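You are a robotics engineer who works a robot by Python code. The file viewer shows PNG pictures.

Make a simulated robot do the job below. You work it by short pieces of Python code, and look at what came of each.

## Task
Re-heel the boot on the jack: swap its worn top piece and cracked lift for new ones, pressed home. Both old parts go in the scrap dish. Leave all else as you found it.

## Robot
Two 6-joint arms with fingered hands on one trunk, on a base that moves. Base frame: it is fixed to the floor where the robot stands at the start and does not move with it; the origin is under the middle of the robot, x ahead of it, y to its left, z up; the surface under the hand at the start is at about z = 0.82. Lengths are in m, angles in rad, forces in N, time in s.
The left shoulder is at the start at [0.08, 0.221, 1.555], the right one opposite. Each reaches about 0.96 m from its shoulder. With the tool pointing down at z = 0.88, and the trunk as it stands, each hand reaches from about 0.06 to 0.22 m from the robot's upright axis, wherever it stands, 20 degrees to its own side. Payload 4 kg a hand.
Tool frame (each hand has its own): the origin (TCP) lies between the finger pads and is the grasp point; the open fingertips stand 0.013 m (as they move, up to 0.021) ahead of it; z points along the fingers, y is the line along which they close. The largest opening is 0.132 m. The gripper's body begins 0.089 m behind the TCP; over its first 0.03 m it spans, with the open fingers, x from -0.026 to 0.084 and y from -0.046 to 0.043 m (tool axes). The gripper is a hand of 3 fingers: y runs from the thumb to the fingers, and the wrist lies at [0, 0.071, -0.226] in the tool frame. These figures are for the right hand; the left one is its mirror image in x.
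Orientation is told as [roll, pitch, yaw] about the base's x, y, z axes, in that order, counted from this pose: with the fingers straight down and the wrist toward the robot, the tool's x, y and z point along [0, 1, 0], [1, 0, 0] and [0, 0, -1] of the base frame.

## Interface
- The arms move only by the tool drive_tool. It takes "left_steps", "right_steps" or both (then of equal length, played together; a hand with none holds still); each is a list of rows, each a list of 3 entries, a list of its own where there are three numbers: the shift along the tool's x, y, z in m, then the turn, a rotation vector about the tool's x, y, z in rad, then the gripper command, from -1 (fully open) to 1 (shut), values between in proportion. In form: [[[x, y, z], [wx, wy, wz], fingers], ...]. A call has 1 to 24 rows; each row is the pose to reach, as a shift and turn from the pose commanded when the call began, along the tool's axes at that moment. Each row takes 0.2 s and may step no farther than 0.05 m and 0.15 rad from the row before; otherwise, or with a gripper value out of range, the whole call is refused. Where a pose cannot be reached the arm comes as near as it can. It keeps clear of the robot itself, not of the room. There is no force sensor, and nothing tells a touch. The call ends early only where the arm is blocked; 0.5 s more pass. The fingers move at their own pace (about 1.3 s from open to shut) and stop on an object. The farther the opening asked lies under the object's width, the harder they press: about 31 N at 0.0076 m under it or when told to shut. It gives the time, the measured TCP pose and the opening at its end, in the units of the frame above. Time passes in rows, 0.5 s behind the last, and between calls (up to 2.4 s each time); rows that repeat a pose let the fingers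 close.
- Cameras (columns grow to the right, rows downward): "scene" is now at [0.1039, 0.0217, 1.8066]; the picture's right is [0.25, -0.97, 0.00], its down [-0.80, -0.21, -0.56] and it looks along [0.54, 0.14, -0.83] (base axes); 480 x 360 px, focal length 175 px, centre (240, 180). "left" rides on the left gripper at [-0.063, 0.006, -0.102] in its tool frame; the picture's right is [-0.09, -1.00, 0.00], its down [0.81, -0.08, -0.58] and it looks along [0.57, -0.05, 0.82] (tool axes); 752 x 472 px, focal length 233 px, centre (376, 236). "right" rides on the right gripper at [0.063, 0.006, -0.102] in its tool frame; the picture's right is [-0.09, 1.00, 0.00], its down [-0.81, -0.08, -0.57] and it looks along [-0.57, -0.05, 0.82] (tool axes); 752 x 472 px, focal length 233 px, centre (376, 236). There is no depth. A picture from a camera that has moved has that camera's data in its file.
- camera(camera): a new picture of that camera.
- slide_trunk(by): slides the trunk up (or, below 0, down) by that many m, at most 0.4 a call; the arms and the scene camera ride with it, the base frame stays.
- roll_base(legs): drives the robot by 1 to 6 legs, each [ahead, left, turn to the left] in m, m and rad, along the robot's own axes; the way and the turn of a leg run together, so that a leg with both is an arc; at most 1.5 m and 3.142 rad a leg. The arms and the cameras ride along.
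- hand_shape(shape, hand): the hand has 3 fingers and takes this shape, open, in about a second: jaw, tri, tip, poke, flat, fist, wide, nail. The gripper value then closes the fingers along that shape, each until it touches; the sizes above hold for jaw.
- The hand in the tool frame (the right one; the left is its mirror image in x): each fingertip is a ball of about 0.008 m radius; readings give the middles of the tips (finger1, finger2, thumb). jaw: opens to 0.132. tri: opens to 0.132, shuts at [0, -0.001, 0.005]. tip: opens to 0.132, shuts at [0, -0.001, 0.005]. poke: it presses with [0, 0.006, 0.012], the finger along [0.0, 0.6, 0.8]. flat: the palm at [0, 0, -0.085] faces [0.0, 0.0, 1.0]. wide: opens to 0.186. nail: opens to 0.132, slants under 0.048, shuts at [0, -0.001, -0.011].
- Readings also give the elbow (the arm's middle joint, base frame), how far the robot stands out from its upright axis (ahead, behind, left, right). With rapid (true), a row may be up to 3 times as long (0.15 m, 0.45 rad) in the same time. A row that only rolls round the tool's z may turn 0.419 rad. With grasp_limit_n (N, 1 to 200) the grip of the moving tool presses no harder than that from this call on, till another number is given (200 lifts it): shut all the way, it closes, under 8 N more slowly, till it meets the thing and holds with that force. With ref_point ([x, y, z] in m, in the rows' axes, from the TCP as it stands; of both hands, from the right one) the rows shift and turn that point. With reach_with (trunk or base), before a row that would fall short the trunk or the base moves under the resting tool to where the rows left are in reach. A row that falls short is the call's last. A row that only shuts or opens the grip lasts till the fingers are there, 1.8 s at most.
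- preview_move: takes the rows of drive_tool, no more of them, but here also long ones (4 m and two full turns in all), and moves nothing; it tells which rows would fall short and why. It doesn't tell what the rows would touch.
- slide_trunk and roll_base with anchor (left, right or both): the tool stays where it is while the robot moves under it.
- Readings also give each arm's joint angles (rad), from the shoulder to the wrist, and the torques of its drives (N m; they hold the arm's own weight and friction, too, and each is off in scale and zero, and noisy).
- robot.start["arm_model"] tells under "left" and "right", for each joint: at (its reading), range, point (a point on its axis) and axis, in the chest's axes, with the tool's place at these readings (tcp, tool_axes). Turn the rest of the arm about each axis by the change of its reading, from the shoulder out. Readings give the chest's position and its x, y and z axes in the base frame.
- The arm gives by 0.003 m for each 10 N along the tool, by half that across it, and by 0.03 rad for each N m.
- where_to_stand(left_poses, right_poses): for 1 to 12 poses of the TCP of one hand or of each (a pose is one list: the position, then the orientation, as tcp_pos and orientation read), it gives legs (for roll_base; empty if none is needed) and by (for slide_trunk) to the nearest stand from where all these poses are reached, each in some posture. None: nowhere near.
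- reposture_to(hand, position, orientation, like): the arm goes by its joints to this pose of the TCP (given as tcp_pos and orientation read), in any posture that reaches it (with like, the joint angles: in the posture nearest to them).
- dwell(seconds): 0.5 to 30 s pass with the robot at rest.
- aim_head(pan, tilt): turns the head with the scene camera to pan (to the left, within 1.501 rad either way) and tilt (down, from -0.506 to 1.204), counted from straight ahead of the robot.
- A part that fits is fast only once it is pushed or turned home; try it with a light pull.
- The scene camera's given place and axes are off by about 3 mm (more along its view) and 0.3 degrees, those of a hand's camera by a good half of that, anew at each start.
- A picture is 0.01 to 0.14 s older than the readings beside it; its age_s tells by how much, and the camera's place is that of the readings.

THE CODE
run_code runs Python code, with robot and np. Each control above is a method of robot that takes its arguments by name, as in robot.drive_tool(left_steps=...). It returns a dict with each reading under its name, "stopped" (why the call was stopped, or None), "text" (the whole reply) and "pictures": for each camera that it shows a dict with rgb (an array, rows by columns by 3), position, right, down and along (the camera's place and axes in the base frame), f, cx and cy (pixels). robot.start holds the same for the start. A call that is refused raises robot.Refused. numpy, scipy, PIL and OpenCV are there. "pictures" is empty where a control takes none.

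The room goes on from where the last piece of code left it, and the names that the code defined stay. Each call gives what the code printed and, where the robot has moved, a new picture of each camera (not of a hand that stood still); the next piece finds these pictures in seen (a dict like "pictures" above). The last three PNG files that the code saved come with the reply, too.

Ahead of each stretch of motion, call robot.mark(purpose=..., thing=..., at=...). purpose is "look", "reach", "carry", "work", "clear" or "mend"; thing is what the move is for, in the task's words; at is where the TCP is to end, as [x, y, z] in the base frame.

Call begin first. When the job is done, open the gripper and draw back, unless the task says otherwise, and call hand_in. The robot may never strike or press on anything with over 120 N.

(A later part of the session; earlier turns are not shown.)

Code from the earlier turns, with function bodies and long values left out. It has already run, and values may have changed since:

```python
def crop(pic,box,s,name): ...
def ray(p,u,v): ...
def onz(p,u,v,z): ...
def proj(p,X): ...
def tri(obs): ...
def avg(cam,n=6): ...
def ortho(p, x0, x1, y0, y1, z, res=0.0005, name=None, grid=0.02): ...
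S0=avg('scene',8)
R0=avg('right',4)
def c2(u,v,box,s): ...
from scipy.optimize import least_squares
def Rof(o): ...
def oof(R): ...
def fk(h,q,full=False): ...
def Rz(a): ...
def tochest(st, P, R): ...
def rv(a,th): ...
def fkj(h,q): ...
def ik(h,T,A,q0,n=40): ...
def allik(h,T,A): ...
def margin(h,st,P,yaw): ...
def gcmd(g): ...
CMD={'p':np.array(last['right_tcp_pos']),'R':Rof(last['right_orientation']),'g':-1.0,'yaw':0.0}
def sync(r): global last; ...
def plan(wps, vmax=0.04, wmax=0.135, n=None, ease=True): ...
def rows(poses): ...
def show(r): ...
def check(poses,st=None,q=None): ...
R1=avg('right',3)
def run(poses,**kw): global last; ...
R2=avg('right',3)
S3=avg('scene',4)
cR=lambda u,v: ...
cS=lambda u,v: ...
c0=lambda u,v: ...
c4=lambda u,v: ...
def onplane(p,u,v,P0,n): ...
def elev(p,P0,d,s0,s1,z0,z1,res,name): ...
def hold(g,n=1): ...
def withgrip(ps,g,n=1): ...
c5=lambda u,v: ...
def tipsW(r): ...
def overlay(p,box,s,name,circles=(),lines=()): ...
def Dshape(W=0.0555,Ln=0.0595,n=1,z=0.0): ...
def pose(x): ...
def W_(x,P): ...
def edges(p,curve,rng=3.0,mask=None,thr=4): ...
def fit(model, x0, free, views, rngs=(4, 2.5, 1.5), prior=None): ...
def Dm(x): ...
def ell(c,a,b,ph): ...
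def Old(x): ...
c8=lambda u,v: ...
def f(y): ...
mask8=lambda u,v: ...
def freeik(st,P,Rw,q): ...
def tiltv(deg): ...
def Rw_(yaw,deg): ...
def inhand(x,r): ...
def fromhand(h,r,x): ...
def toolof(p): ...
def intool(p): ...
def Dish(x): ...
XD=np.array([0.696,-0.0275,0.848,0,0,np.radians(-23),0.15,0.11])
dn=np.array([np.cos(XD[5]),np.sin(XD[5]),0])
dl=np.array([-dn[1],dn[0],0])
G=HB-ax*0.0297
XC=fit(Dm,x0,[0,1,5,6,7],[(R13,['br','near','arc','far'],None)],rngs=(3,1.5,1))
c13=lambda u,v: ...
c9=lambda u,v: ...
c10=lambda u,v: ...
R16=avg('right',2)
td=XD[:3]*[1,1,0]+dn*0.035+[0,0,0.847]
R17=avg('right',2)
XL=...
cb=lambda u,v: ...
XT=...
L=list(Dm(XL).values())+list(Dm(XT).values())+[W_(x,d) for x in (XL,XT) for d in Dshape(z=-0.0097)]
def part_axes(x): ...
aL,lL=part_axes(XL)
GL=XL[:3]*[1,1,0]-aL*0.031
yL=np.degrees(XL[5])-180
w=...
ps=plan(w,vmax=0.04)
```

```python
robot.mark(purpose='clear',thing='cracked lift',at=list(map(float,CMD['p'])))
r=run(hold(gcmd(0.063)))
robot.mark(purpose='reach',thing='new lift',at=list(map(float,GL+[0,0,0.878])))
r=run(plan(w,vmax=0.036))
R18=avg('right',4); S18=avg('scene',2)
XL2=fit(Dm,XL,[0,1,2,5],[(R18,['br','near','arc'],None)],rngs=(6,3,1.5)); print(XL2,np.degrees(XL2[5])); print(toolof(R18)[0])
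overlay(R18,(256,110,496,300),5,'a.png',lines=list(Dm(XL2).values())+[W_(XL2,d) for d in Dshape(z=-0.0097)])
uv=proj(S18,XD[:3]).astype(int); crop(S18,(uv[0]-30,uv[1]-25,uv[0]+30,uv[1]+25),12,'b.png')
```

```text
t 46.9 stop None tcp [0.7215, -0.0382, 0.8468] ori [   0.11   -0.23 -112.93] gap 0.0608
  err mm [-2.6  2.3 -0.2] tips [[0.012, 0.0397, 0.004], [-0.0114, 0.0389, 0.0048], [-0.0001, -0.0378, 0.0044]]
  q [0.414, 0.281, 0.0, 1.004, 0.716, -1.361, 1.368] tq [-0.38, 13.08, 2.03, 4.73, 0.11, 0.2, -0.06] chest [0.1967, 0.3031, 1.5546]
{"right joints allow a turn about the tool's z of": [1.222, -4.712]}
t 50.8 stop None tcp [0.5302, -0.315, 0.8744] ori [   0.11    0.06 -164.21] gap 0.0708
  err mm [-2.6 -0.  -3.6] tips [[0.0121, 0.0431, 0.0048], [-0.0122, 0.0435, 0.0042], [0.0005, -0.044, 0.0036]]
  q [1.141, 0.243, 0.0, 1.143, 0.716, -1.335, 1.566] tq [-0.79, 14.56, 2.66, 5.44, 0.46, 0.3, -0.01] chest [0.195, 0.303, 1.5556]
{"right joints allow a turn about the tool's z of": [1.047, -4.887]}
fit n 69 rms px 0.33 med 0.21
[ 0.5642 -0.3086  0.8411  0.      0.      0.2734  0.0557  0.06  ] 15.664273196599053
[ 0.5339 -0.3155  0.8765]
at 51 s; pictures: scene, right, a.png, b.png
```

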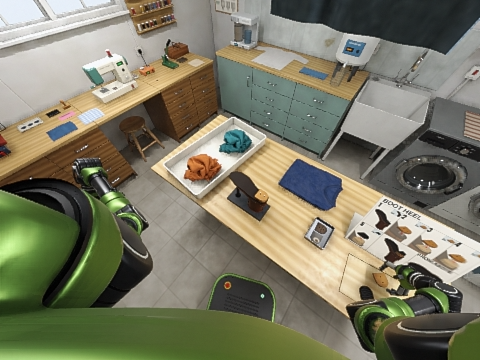

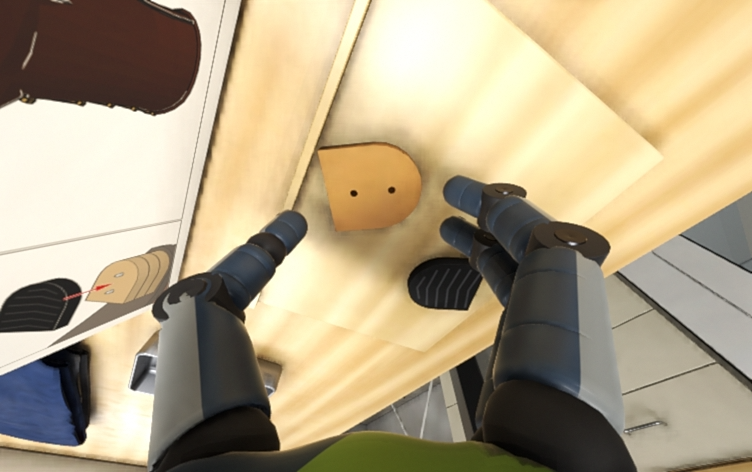

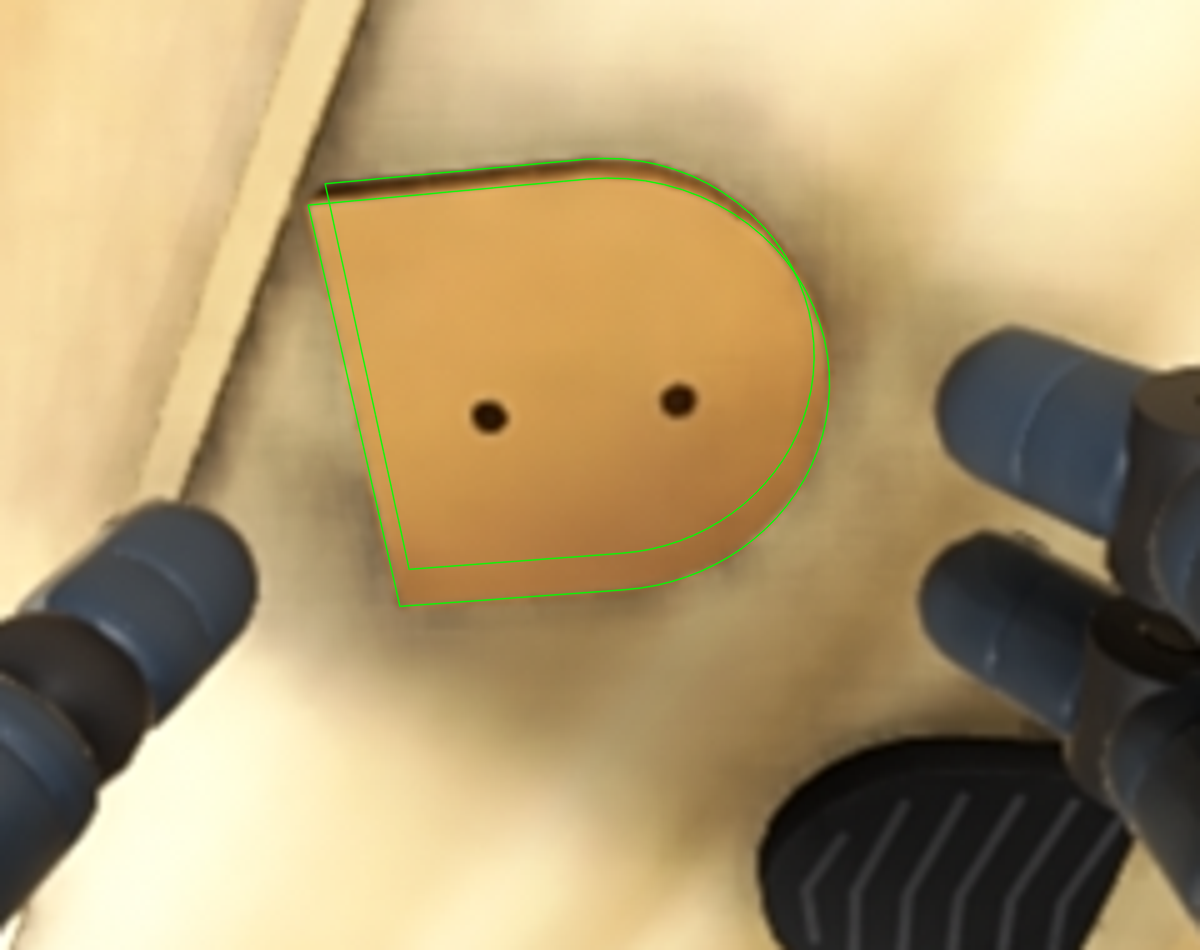

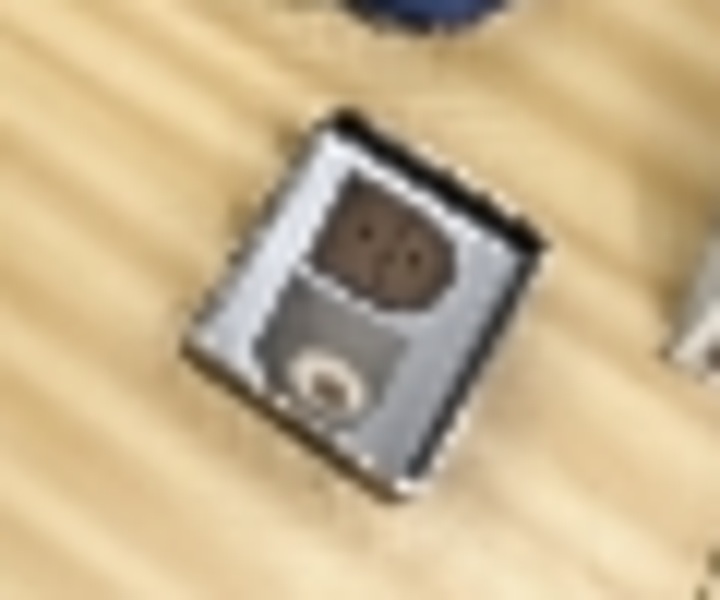

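```python
def reltool(x,p):
    t_,R_=toolof(p); a,b=pose(x); return R_.T@(a-t_),R_.T@b
print('lift in tool',reltool(XL2,R18))
c18=lambda u,v:(256+u/5,110+v/5)
t_,R_=pose(XL2)
for dz in (-0.002,-0.004):
    A=(onz(R18,*c18(365,0),XL2[2]+dz)-t_)@R_; B=(onz(R18,*c18(180,495),XL2[2]+dz)-t_)@R_
    d=(B-A)/np.linalg.norm(B-A); n_=np.array([d[1],-d[0],0])
    print(dz,A,B,[round(float((A-np.array([s,y,dz]))@n_),4) for s,y in ((0.006,0),(0.009,0),(0.009,0.003),(0.012,0.003))])
def blob(p,uv,rad=6):
    x0,y0=int(uv[0])-rad,int(uv[1])-rad; g=p['rgb'][y0:y0+2*rad+1,x0:x0+2*rad+1].astype(float)[...,0]
    bg=np.median(np.r_[g[0],g[-1],g[:,0],g[:,-1]]); w=np.clip((bg-g)/(bg-g.min())-0.3,0,None); Y,X=np.mgrid[:g.shape[0],:g.shape[1]]
    return np.array([x0+.5+(w*X).sum()/w.sum(),y0+.5+(w*Y).sum()/w.sum()])
hl=[blob(R18,c18(489,416)),blob(R18,c18(678,400))]
print('holes new',[(onz(R18,*h,XL2[2])-t_)@R_ for h in hl])
# reference: cracked lift in hand
c14=lambda u,v:(276+u/6,130+v/6)
x0=XC.copy(); x0[2]=1.0185+0.026
XC16=fit(Dm,x0,[0,1,2,3,4,5],[(R16,['br','near','arc','far'],lambda u,v: not (u>425 or (u<325 and 205<v<245)))],rngs=(2,1.2,1)); print(XC16,np.degrees(XC16[3:6]),reltool(XC16,R16))
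hc=[blob(R16,c14(452,581),7),blob(R16,c14(735,557),7)]
t_,R_=pose(XC16); print('holes old',[(onplane(R16,*h,t_,R_[:,2])-t_)@R_ for h in hc])
overlay(R16,(276,130,476,290),6,'a.png',lines=list(Dm(XC16).values()))
```

```text
lift in tool (array([ 0.0017, -0.031 ,  0.0354]), array([[ 0.0027, -1.0001, -0.0027],
       [-1.0001, -0.0027, -0.0024],
       [ 0.0024,  0.0026, -1.    ]]))
-0.002 [-0.0104 -0.0475 -0.002 ] [ 0.0267  0.0087 -0.002 ] [0.0125, 0.01, 0.0117, 0.0092]
-0.004 [-0.01   -0.0473 -0.004 ] [ 0.0276  0.0097 -0.004 ] [0.0127, 0.0102, 0.0119, 0.0094]
holes new [array([-0.0169,  0.0002,  0.    ]), array([-0.0411,  0.0001,  0.    ])]
fit n 51 rms px 0.24 med 0.13
[0.7608 0.3498 1.0439 0.0998 0.0347 1.2205 0.0558 0.0596] [ 5.7172  1.9863 69.9286] (array([ 0.0011, -0.0298, -0.0008]), array([[-0.0412, -0.9943,  0.0983],
       [-0.9986,  0.0374, -0.0398],
       [ 0.0359, -0.0997, -0.9943]]))
holes old [array([-0.0172,  0.0021,  0.    ]), array([-0.0412,  0.0024,  0.    ])]
at 51 s; pictures: a.png
```

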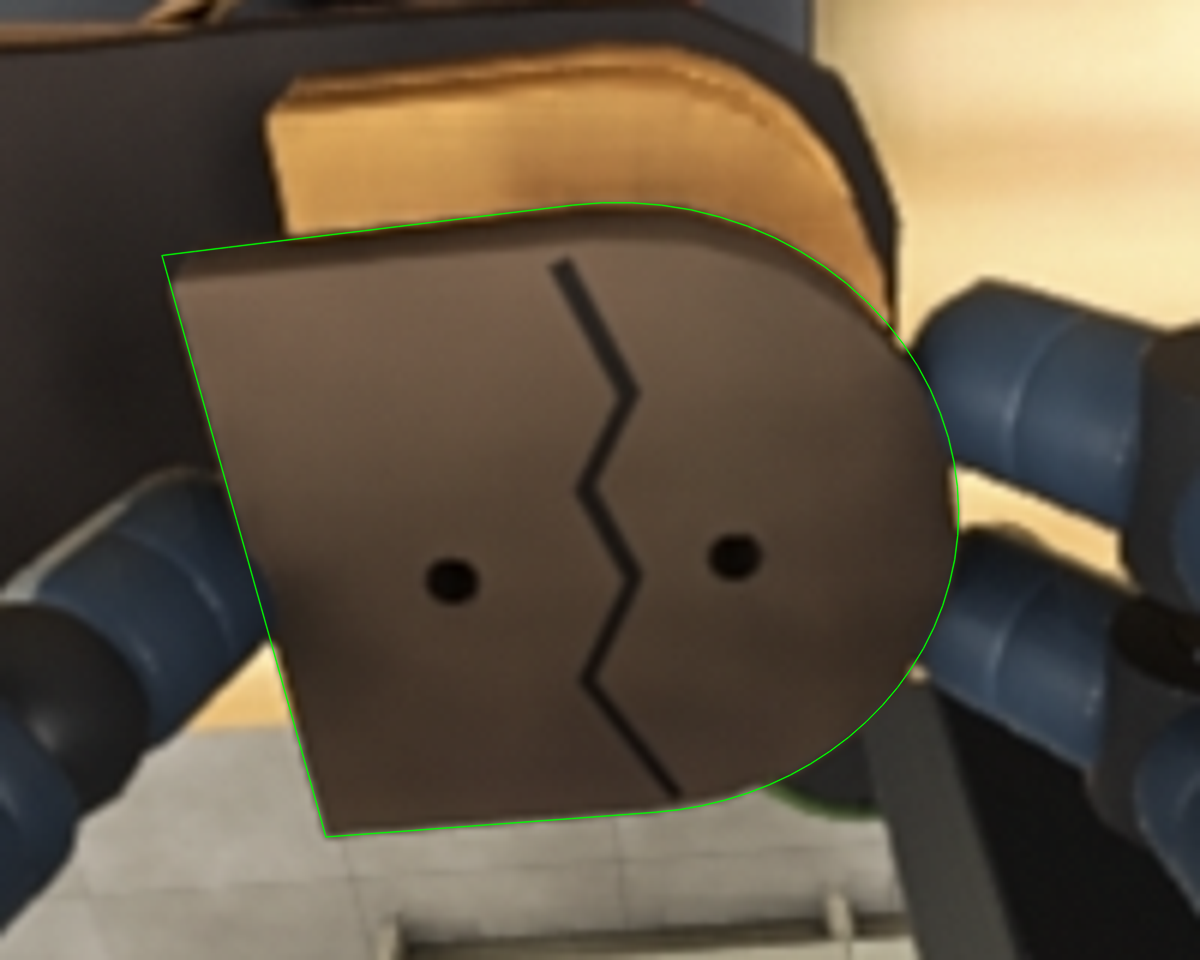

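```python
Rt=toolof(R18)[1]
tg=CMD['p']+Rt@np.array([-0.0003,0.001,0.0336])
robot.mark(purpose='reach',thing='new lift',at=list(map(float,tg)))
ps=plan([(tg+[0,0,0.014],yL,gcmd(0.0665)),(tg,yL,gcmd(0.0665))],vmax=0.011)
r=run(ps)
R19=avg('right',3)
def Hm(x):
    d=Dm(x); B=[W_(x,k) for k in Dshape(x[6],x[7],z=-0.0097)]; d['farb']=B[3]; d['arcb']=B[2][22:]; d['arcn']=d['arc'][:22]
    d['h1']=W_(x,ell([-0.0169,0],0.002,0.002,0)[::3]); d['h2']=W_(x,ell([-0.0411,0],0.002,0.002,0)[::3]); return d
mk=lambda u,v: not (u>424 or (u<330 and 205<v<248))
XL3=fit(Hm,XL2,[0,1,2,5],[(R19,['br','near','arcn','far','h1','h2'],mk)],rngs=(4,2,1.2)); print(XL3,np.degrees(XL3[5]),reltool(XL3,R19)[0]); print(toolof(R19)[0])
overlay(R19,(256,130,496,300),5,'a.png',circles=[(t,0.008) for t in tipsW(r)],lines=list(Hm(XL3).values()))
```

```text
t 52.3 stop None tcp [0.5299, -0.3154, 0.8432] ori [   0.23   -0.06 -164.21] gap 0.065
  err mm [-1.9 -0.6 -1.2] tips [[0.012, 0.0416, 0.005], [-0.0122, 0.0412, 0.0047], [-0.0002, -0.0414, 0.0046]]
  q [1.141, 0.278, 0.0, 0.995, 0.735, -1.248, 1.487] tq [-0.89, 13.27, 2.31, 4.37, 0.38, 0.54, -0.15] chest [0.1947, 0.3025, 1.5568]
{"right joints allow a turn about the tool's z of": [1.047, -1.222]}
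fit n 69 rms px 0.37 med 0.27
[ 0.5625 -0.3087  0.8405  0.      0.      0.2713  0.0557  0.06  ] 15.542456036700289 [ 0.004  -0.0314  0.003 ]
[ 0.5312 -0.3134  0.8434]
at 52 s; pictures: scene, right, a.png
```

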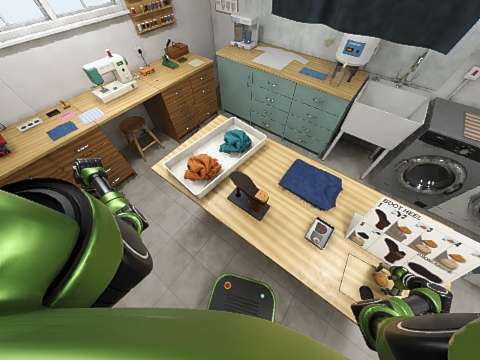

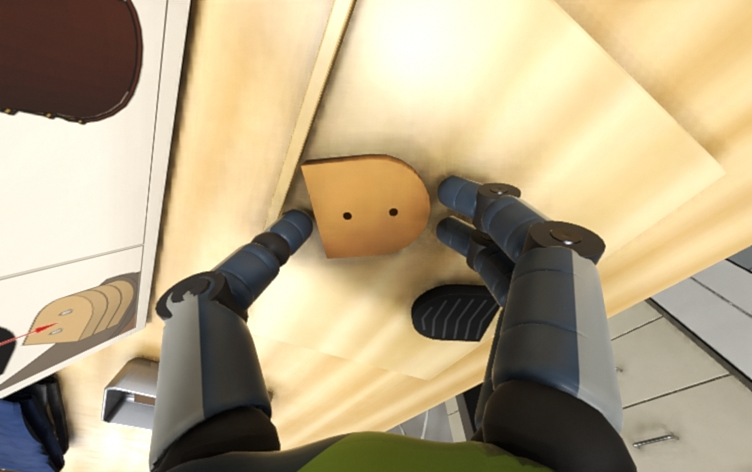

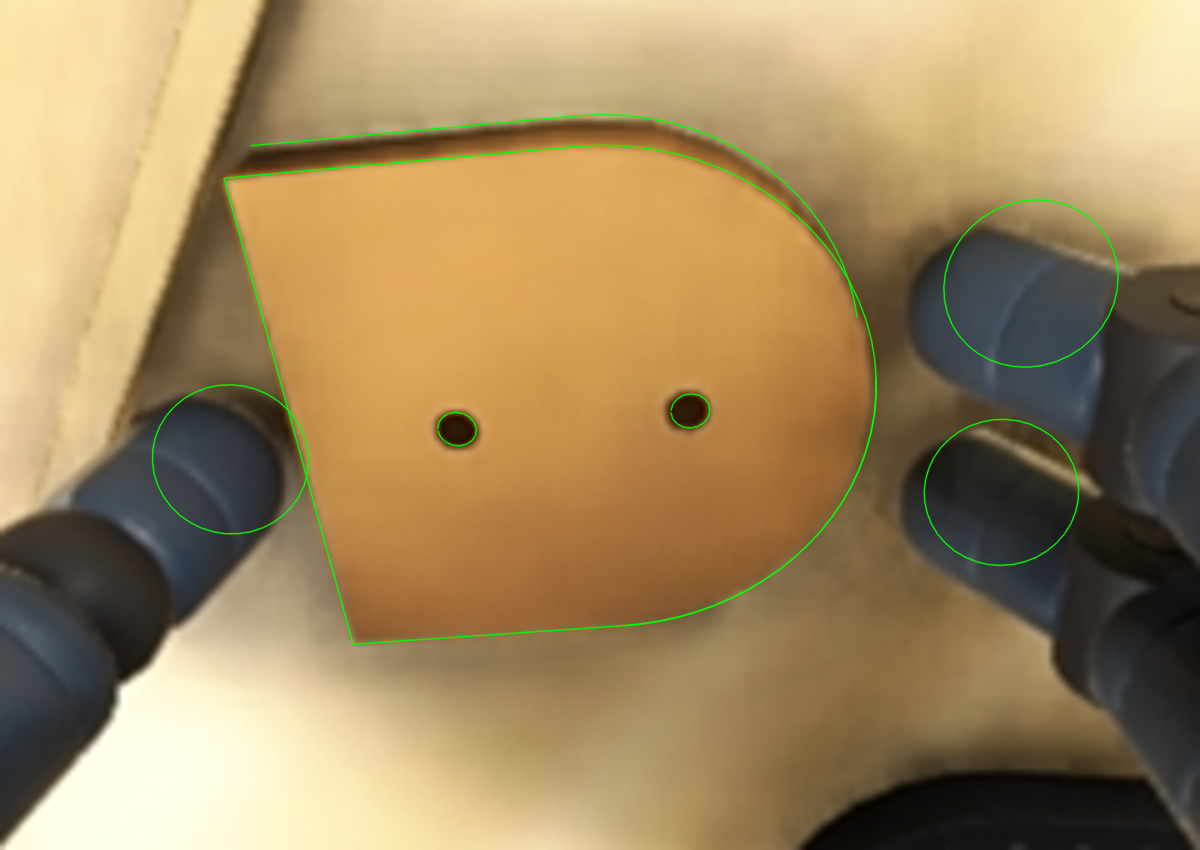

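```python
tg=CMD['p']+Rt@np.array([0.002,0.0,0.0018])
ps=[(tg,CMD['R'].copy(),CMD['g'],CMD['yaw'])]
r=run(withgrip(ps,1.0),grasp_limit_n=8)
R20=avg('right',3)
XL4=fit(Hm,XL3,[0,1,2,5],[(R20,['br','near','arcn','far','h1','h2'],mk)],rngs=(5,2,1.2)); print(XL4,np.degrees(XL4[5]),reltool(XL4,R20)); print(toolof(R20)[0])
overlay(R20,(256,130,496,300),5,'a.png',lines=list(Hm(XL4).values()))
```

```text
t 53.3 stop None tcp [0.5324, -0.3172, 0.8428] ori [   0.17    0.   -164.27] gap 0.0562
  err mm [ 0.  -0.4  0.2] tips [[0.0122, 0.0374, 0.005], [-0.0124, 0.0369, 0.0046], [0.0004, -0.0365, 0.0038]]
  q [1.14, 0.288, 0.0, 0.979, 0.737, -1.243, 1.485] tq [-0.01, 11.34, 2.29, 2.9, 0.08, 0.38, -0.16] chest [0.1948, 0.3026, 1.5567]
{"right joints allow a turn about the tool's z of": [1.047, -1.047]}
fit n 72 rms px 0.38 med 0.2
[ 0.5612 -0.3086  0.8404  0.      0.      0.2677  0.0557  0.06  ] 15.337559137345515 (array([ 0.0014, -0.0293,  0.003 ]), array([[ 0.0064, -1.    , -0.0006],
       [-1.    , -0.0064,  0.0025],
       [-0.0025,  0.0006, -1.    ]]))
[ 0.5326 -0.3151  0.8435]
at 53 s; pictures: scene, right, a.png
```

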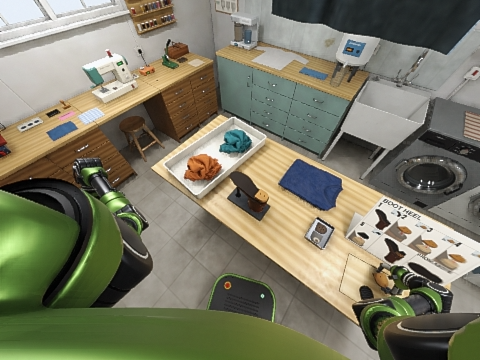

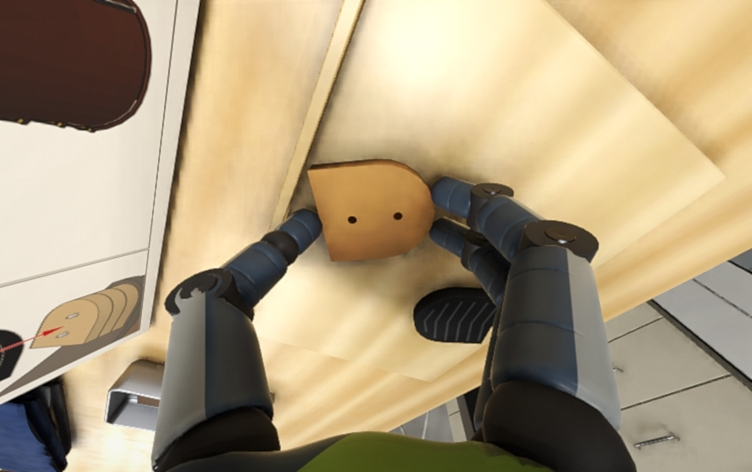

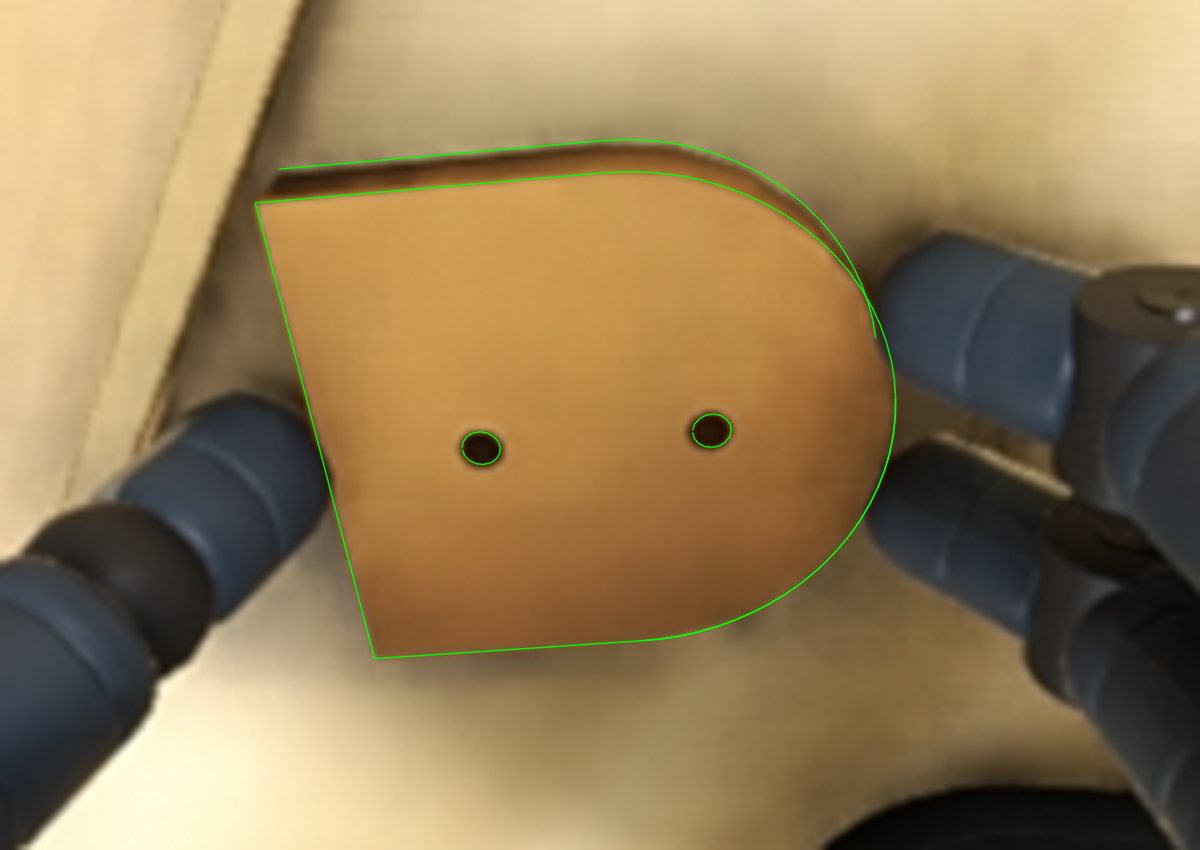

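```python
p0=CMD['p'].copy()
robot.mark(purpose='carry',thing='new lift',at=list(map(float,G+[0,0,1.045])))
ps=[(p0+[0,0,z],CMD['R'].copy(),1.0,CMD['yaw']) for z in (0.003,0.008,0.016)]
r=run(ps)
R21=avg('right',3)
x0=XL4.copy(); x0[2]+=0.014
XL5=fit(Hm,x0,[0,1,2,3,4,5],[(R21,['br','near','arcn','far','h1','h2'],mk)],rngs=(5,2,1.2)); print(XL5,np.degrees(XL5[3:6]),reltool(XL5,R21)); print(toolof(R21)[0])
overlay(R21,(256,130,496,300),5,'a.png',lines=list(Hm(XL5).values()))
```

```text
t 54.5 stop None tcp [0.5301, -0.3162, 0.8548] ori [   0.11    0.06 -164.15] gap 0.0547
  err mm [-2.3  0.6 -3.8] tips [[0.0122, 0.0357, 0.0048], [-0.0118, 0.0362, 0.0052], [0.0002, -0.0346, 0.0039]]
  q [1.143, 0.265, 0.0, 1.052, 0.728, -1.283, 1.517] tq [-0.67, 14.54, 2.85, 5.85, 0.38, 0.04, 0.0] chest [0.1951, 0.3025, 1.556]
{"right joints allow a turn about the tool's z of": [1.047, -2.269]}
fit n 70 rms px 0.42 med 0.3
[ 0.5602 -0.3099  0.8533  0.0129 -0.0094  0.2681  0.0557  0.06  ] [ 0.7403 -0.5409 15.3587] (array([ 0.0015, -0.0289,  0.0027]), array([[ 0.0074, -0.9998,  0.0115],
       [-0.9999, -0.0073,  0.0091],
       [-0.009 , -0.0116, -0.9998]]))
[ 0.532  -0.3163  0.856 ]
at 54 s; pictures: scene, right, a.png
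```

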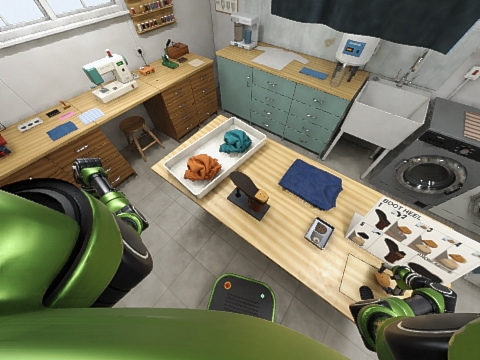

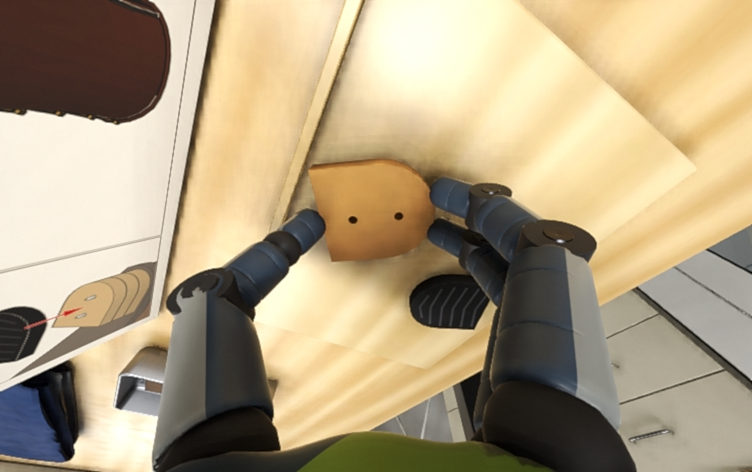

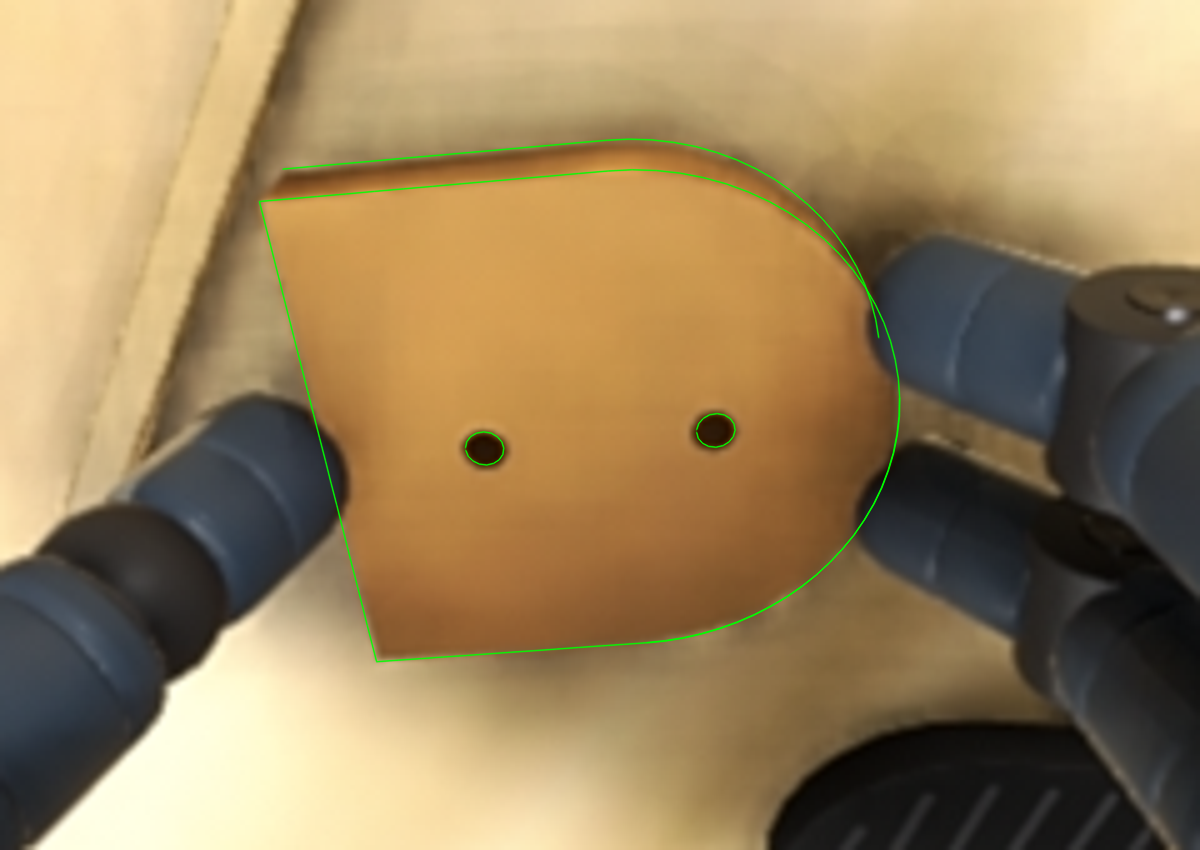

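```python
R22=avg('right',2)
XL6=fit(Hm,XL5,[0,1,2,3,4,5],[(R22,['br','near','arcn','far','h1','h2'],mk)],rngs=(2,1.2)); hL=reltool(XL6,R22); print(hL)
creep=np.abs(hL[0]-reltool(XL5,R21)[0]).max(); print('creep',creep)
def tcp_for(h,breast,head):
    yaw=head-np.arctan2(h[1][0,0],h[1][1,0])
    yaw=(yaw+np.radians(112)+np.pi)%(2*np.pi)-np.pi-np.radians(112)
    return np.array(breast)-Rof([0,0,yaw])@h[0],np.degrees(yaw)
tg,yw=tcp_for(hL,[0.7611,0.3496,1.044],np.radians(67.7)); print(tg,yw)
if creep<0.0006:
    robot.mark(purpose='carry',thing='new lift',at=list(map(float,tg)))
    w=[(CMD['p']+[0.003,0.015,0.05],yL+3,1.0),((0.63,-0.03,1.0),-135,1.0),(tg+[-0.02,-0.07,0.018],yw-3,1.0),(tg+[0,0,0.003],yw,1.0)]
    ps=plan(w,vmax=0.036); print(len(ps))
    r=run(ps)
    R23=avg('right',4); print(toolof(R23)[0])
    crop(R23,(276,120,476,290),6,'a.png')
```

```text
fit n 70 rms px 0.42 med 0.31
(array([ 0.0015, -0.0289,  0.0027]), array([[ 0.007 , -0.9998,  0.012 ],
       [-0.9999, -0.0069,  0.0091],
       [-0.009 , -0.0121, -0.9998]]))
creep 2.0915987340929323e-05
[0.7489 0.3233 1.0467] -111.90124984426805
22
t 60.3 stop None tcp [0.7474, 0.3236, 1.0501] ori [   0.06    0.34 -111.96] gap 0.0028
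  err mm [-1.5  0.3  0.4] tips [[0.0117, 0.0096, 0.0051], [-0.0124, 0.0107, 0.0051], [-0.0004, -0.0097, 0.0037]]
  q [-0.379, 0.283, 0.0, 1.604, 0.499, -1.382, 2.363] tq [-0.71, 15.51, 2.24, 6.25, 0.39, 0.6, -0.06] chest [0.1972, 0.3042, 1.5547]
{"right joints allow a turn about the tool's z of": [0.524, -1.047]}
[0.7483 0.3229 1.0502]
at 60 s; pictures: scene, right, a.png
```

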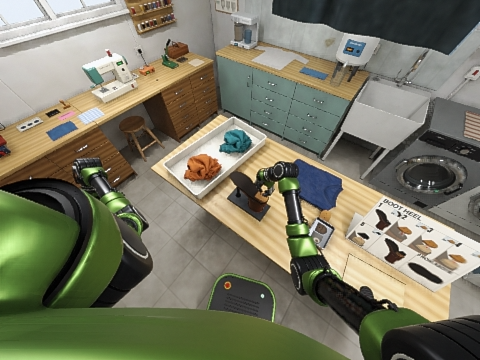

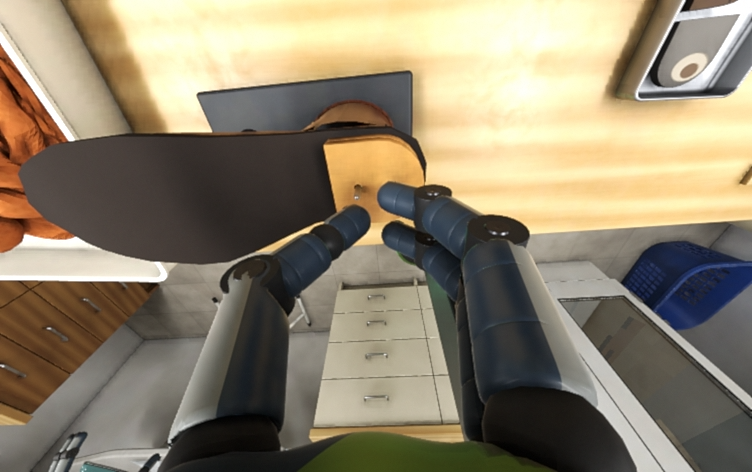

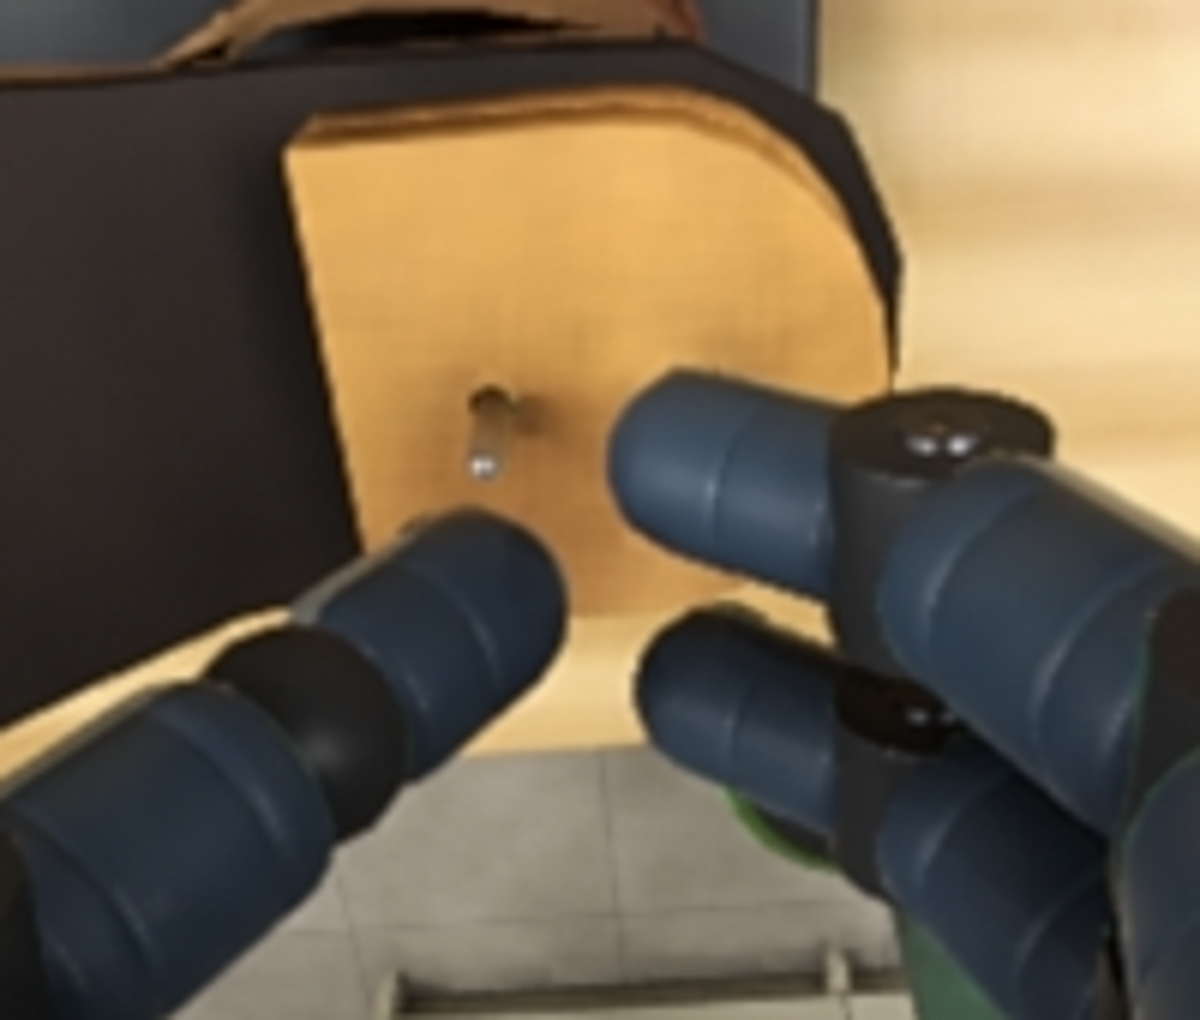

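```python
S23=avg('scene',6)
crop(S23,(285,180,365,260),13,'a.png')
ortho(S23,0.55,1.0,-0.25,0.2,0.83,0.0005,'b.png',0.05)
```

```text
at 60 s; pictures: a.png, b.png
```

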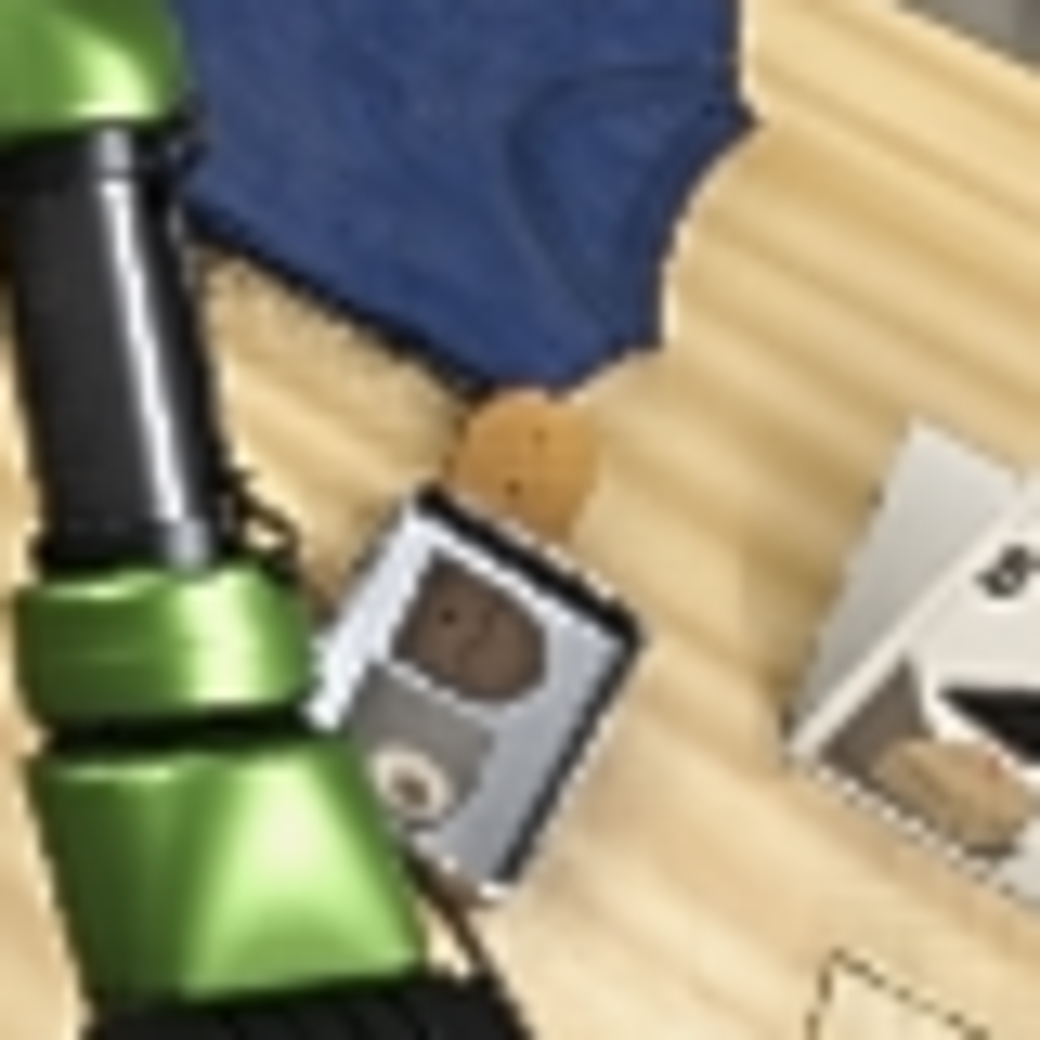

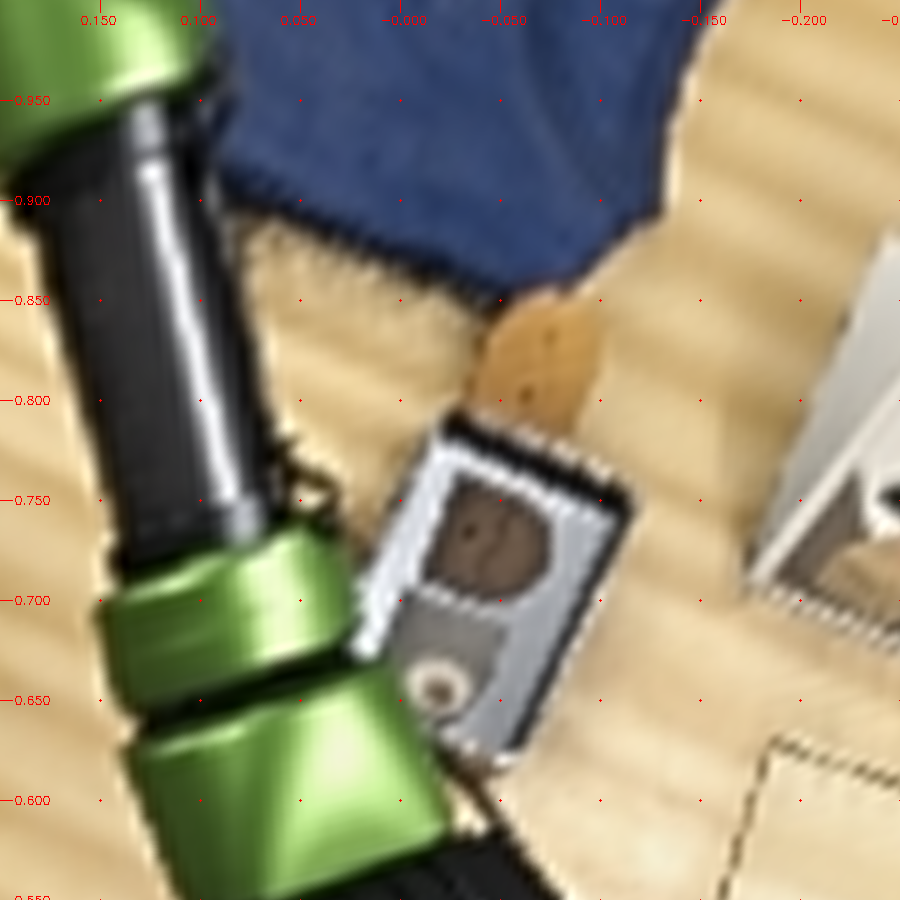

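```python
robot.mark(purpose='mend',thing='new lift',at=[0.80,-0.062,0.905])
w=[((0.755,0.27,1.058),-112,gcmd(0.02)),((0.785,0.05,0.99),-113,gcmd(0.09)),((0.80,-0.062,0.905),-113,gcmd(0.125))]
ps=plan(w,vmax=0.04); print(check(ps).round(2)[-1])
r=run(ps)
r=robot.hand_shape(shape='nail',hand='right'); last=r; CMD['g']=-1.0; show(r)
R24=avg('right',4)
uv=proj(R24,[0.812,-0.067,0.83]).astype(int); b24=(uv[0]-100,max(0,uv[1]-80)); print(b24)
crop(R24,(b24[0],b24[1],b24[0]+200,b24[1]+160),6,'a.png')
```

```text
[ 0.4   0.51  0.83  0.71 -1.39  1.42  0.  ]
t 63.5 stop None tcp [0.7986, -0.0603, 0.9049] ori [   0.06    0.34 -113.04] gap 0.1239
  err mm [-1.4  1.7 -0.1] tips [[0.0122, 0.0706, 0.0052], [-0.0124, 0.0712, 0.0052], [-0.0001, -0.0708, 0.0039]]
  q [0.396, 0.499, 0.0, 0.845, 0.719, -1.396, 1.421] tq [-0.55, 19.05, 2.33, 5.23, 0.39, 0.27, -0.05] chest [0.1971, 0.3009, 1.5551]
{"right joints allow a turn about the tool's z of": [1.222, -0.524]}
t 64.4 stop None tcp [0.7986, -0.0601, 0.9047] ori [   0.06    0.34 -113.04] gap 0.1302
  err mm [-1.4  1.9 -0.3] tips [[0.0121, 0.0743, 0.0043], [-0.0123, 0.0744, 0.0051], [-0.0008, -0.0752, 0.0045]]
  q [0.396, 0.497, 0.0, 0.845, 0.717, -1.395, 1.422] tq [-0.59, 18.66, 2.36, 5.07, 0.48, 0.19, -0.03] chest [0.1971, 0.301, 1.5551]
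(np.int64(275), np.int64(75))
at 64 s; pictures: scene, right, a.png
```

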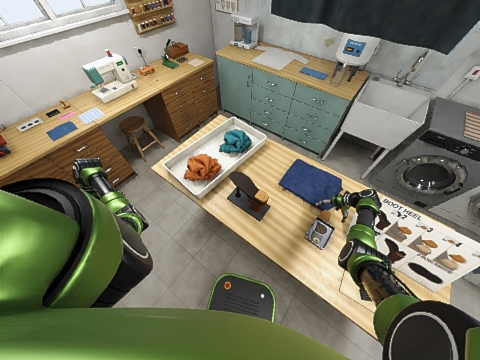

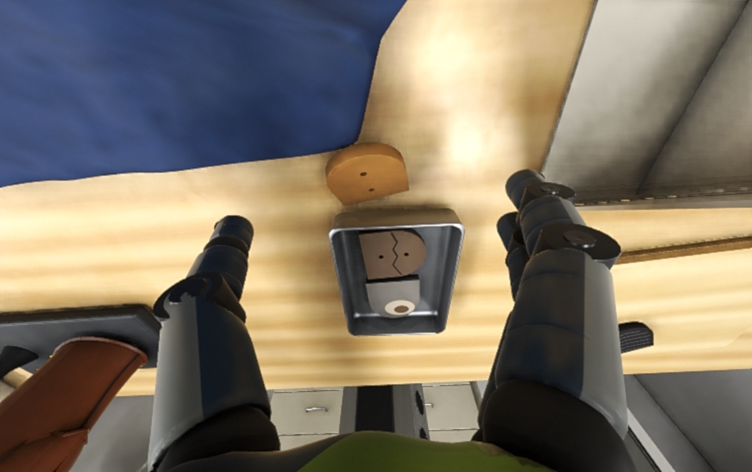

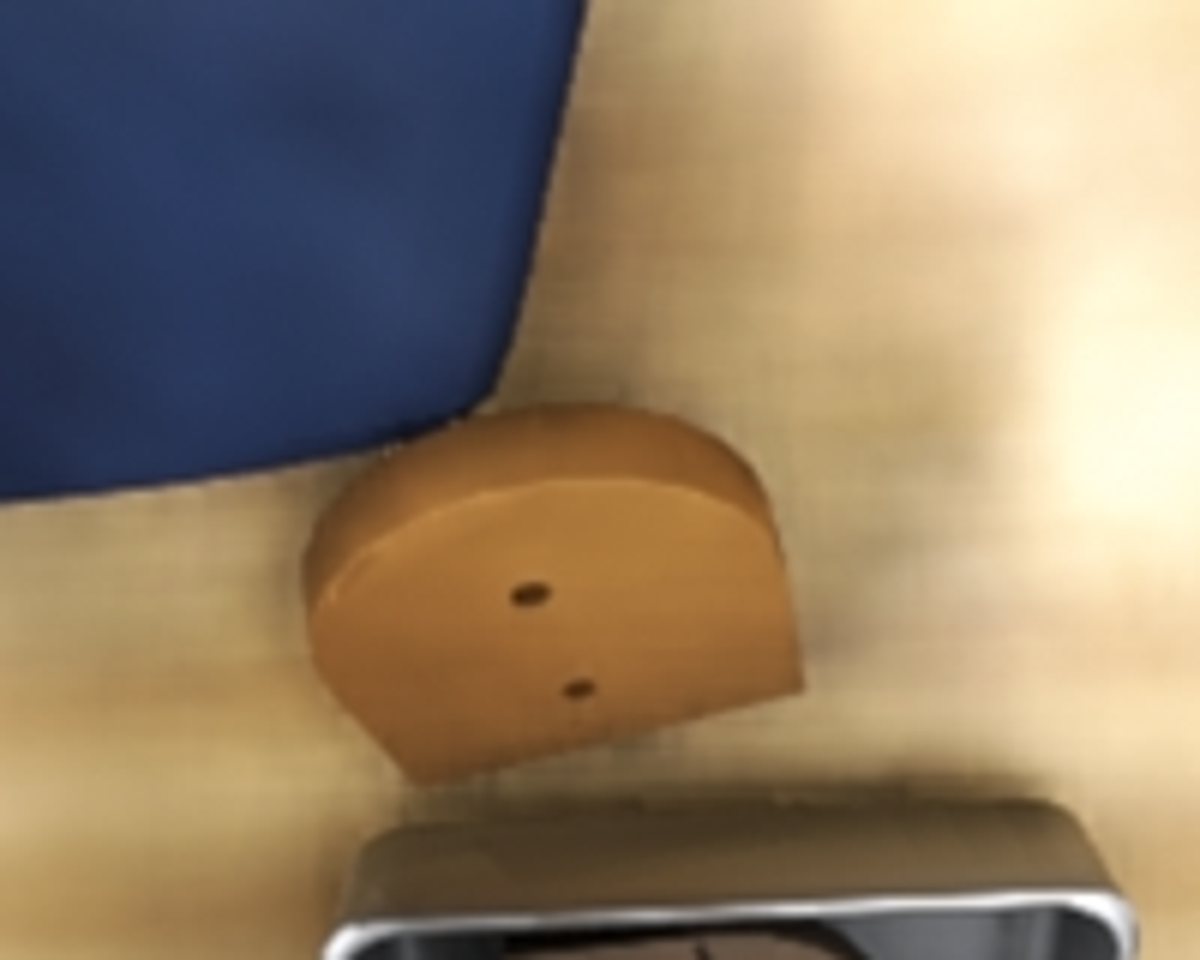

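```python
c24=lambda u,v:(b24[0]+u/6,b24[1]+v/6)
Rr=0.0557/2
def f(y):
    xx=np.r_[y,0.0557,0.060]
    o=list(proj(R24,W_(xx,[0,-Rr,0]))-c24(420,786))+list(proj(R24,W_(xx,[0,Rr,0]))-c24(804,690))
    o+=list(proj(R24,W_(xx,[-0.0169,0,0]))-blob(R24,c24(579,689),5))+list(proj(R24,W_(xx,[-0.0411,0,0]))-blob(R24,c24(531,594),5))
    return o
s=least_squares(f,[0.785,-0.06,0.83,0,0.4,np.radians(165)],x_scale=[.001]*3+[.02]*3); print(s.x,np.degrees(s.x[3:]),s.fun.round(1))
XF=fit(Hm,np.r_[s.x,0.0557,0.06],[0,1,2,3,4,5],[(R24,['br','near','far','arc'],None)],rngs=(1.5,1.2)); print(XF,np.degrees(XF[3:6]))
overlay(R24,(b24[0],b24[1],b24[0]+200,b24[1]+160),6,'a.png',lines=list(Hm(XF).values())+[W_(XF,d) for d in Dshape(z=-0.0097)])
overlay(S23,(305,195,345,235),22,'b.png',lines=list(Dm(XF).values()))
for P in ([0,Rr,-0.0097],[0,-Rr,-0.0097],[-0.06,0,-0.0097],[-0.032,Rr,-0.0097],[-0.032,-Rr,-0.0097]): print(P,W_(XF,P))
```

```text
[ 0.7799 -0.0506  0.828   0.0069  0.6949  2.9245] [  0.3966  39.8171 167.5625] [-0.   0.1 -0.   0.1  0.1 -0.4 -0.   0.1]
fit n 77 rms px 0.24 med 0.17
[ 0.7807 -0.0512  0.8307  0.004   0.6811  2.9162  0.0557  0.06  ] [  0.2278  39.0227 167.0868]
[0, 0.02785, -0.0097] [ 0.7803 -0.0797  0.8233]
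[0, -0.02785, -0.0097] [ 0.7929 -0.0254  0.8231]
[-0.06, 0, -0.0097] [ 0.832 -0.063  0.861]
[-0.032, 0.02785, -0.0097] [ 0.8045 -0.0853  0.8434]
[-0.032, -0.02785, -0.0097] [ 0.8171 -0.031   0.8433]
at 64 s; pictures: a.png, b.png
```

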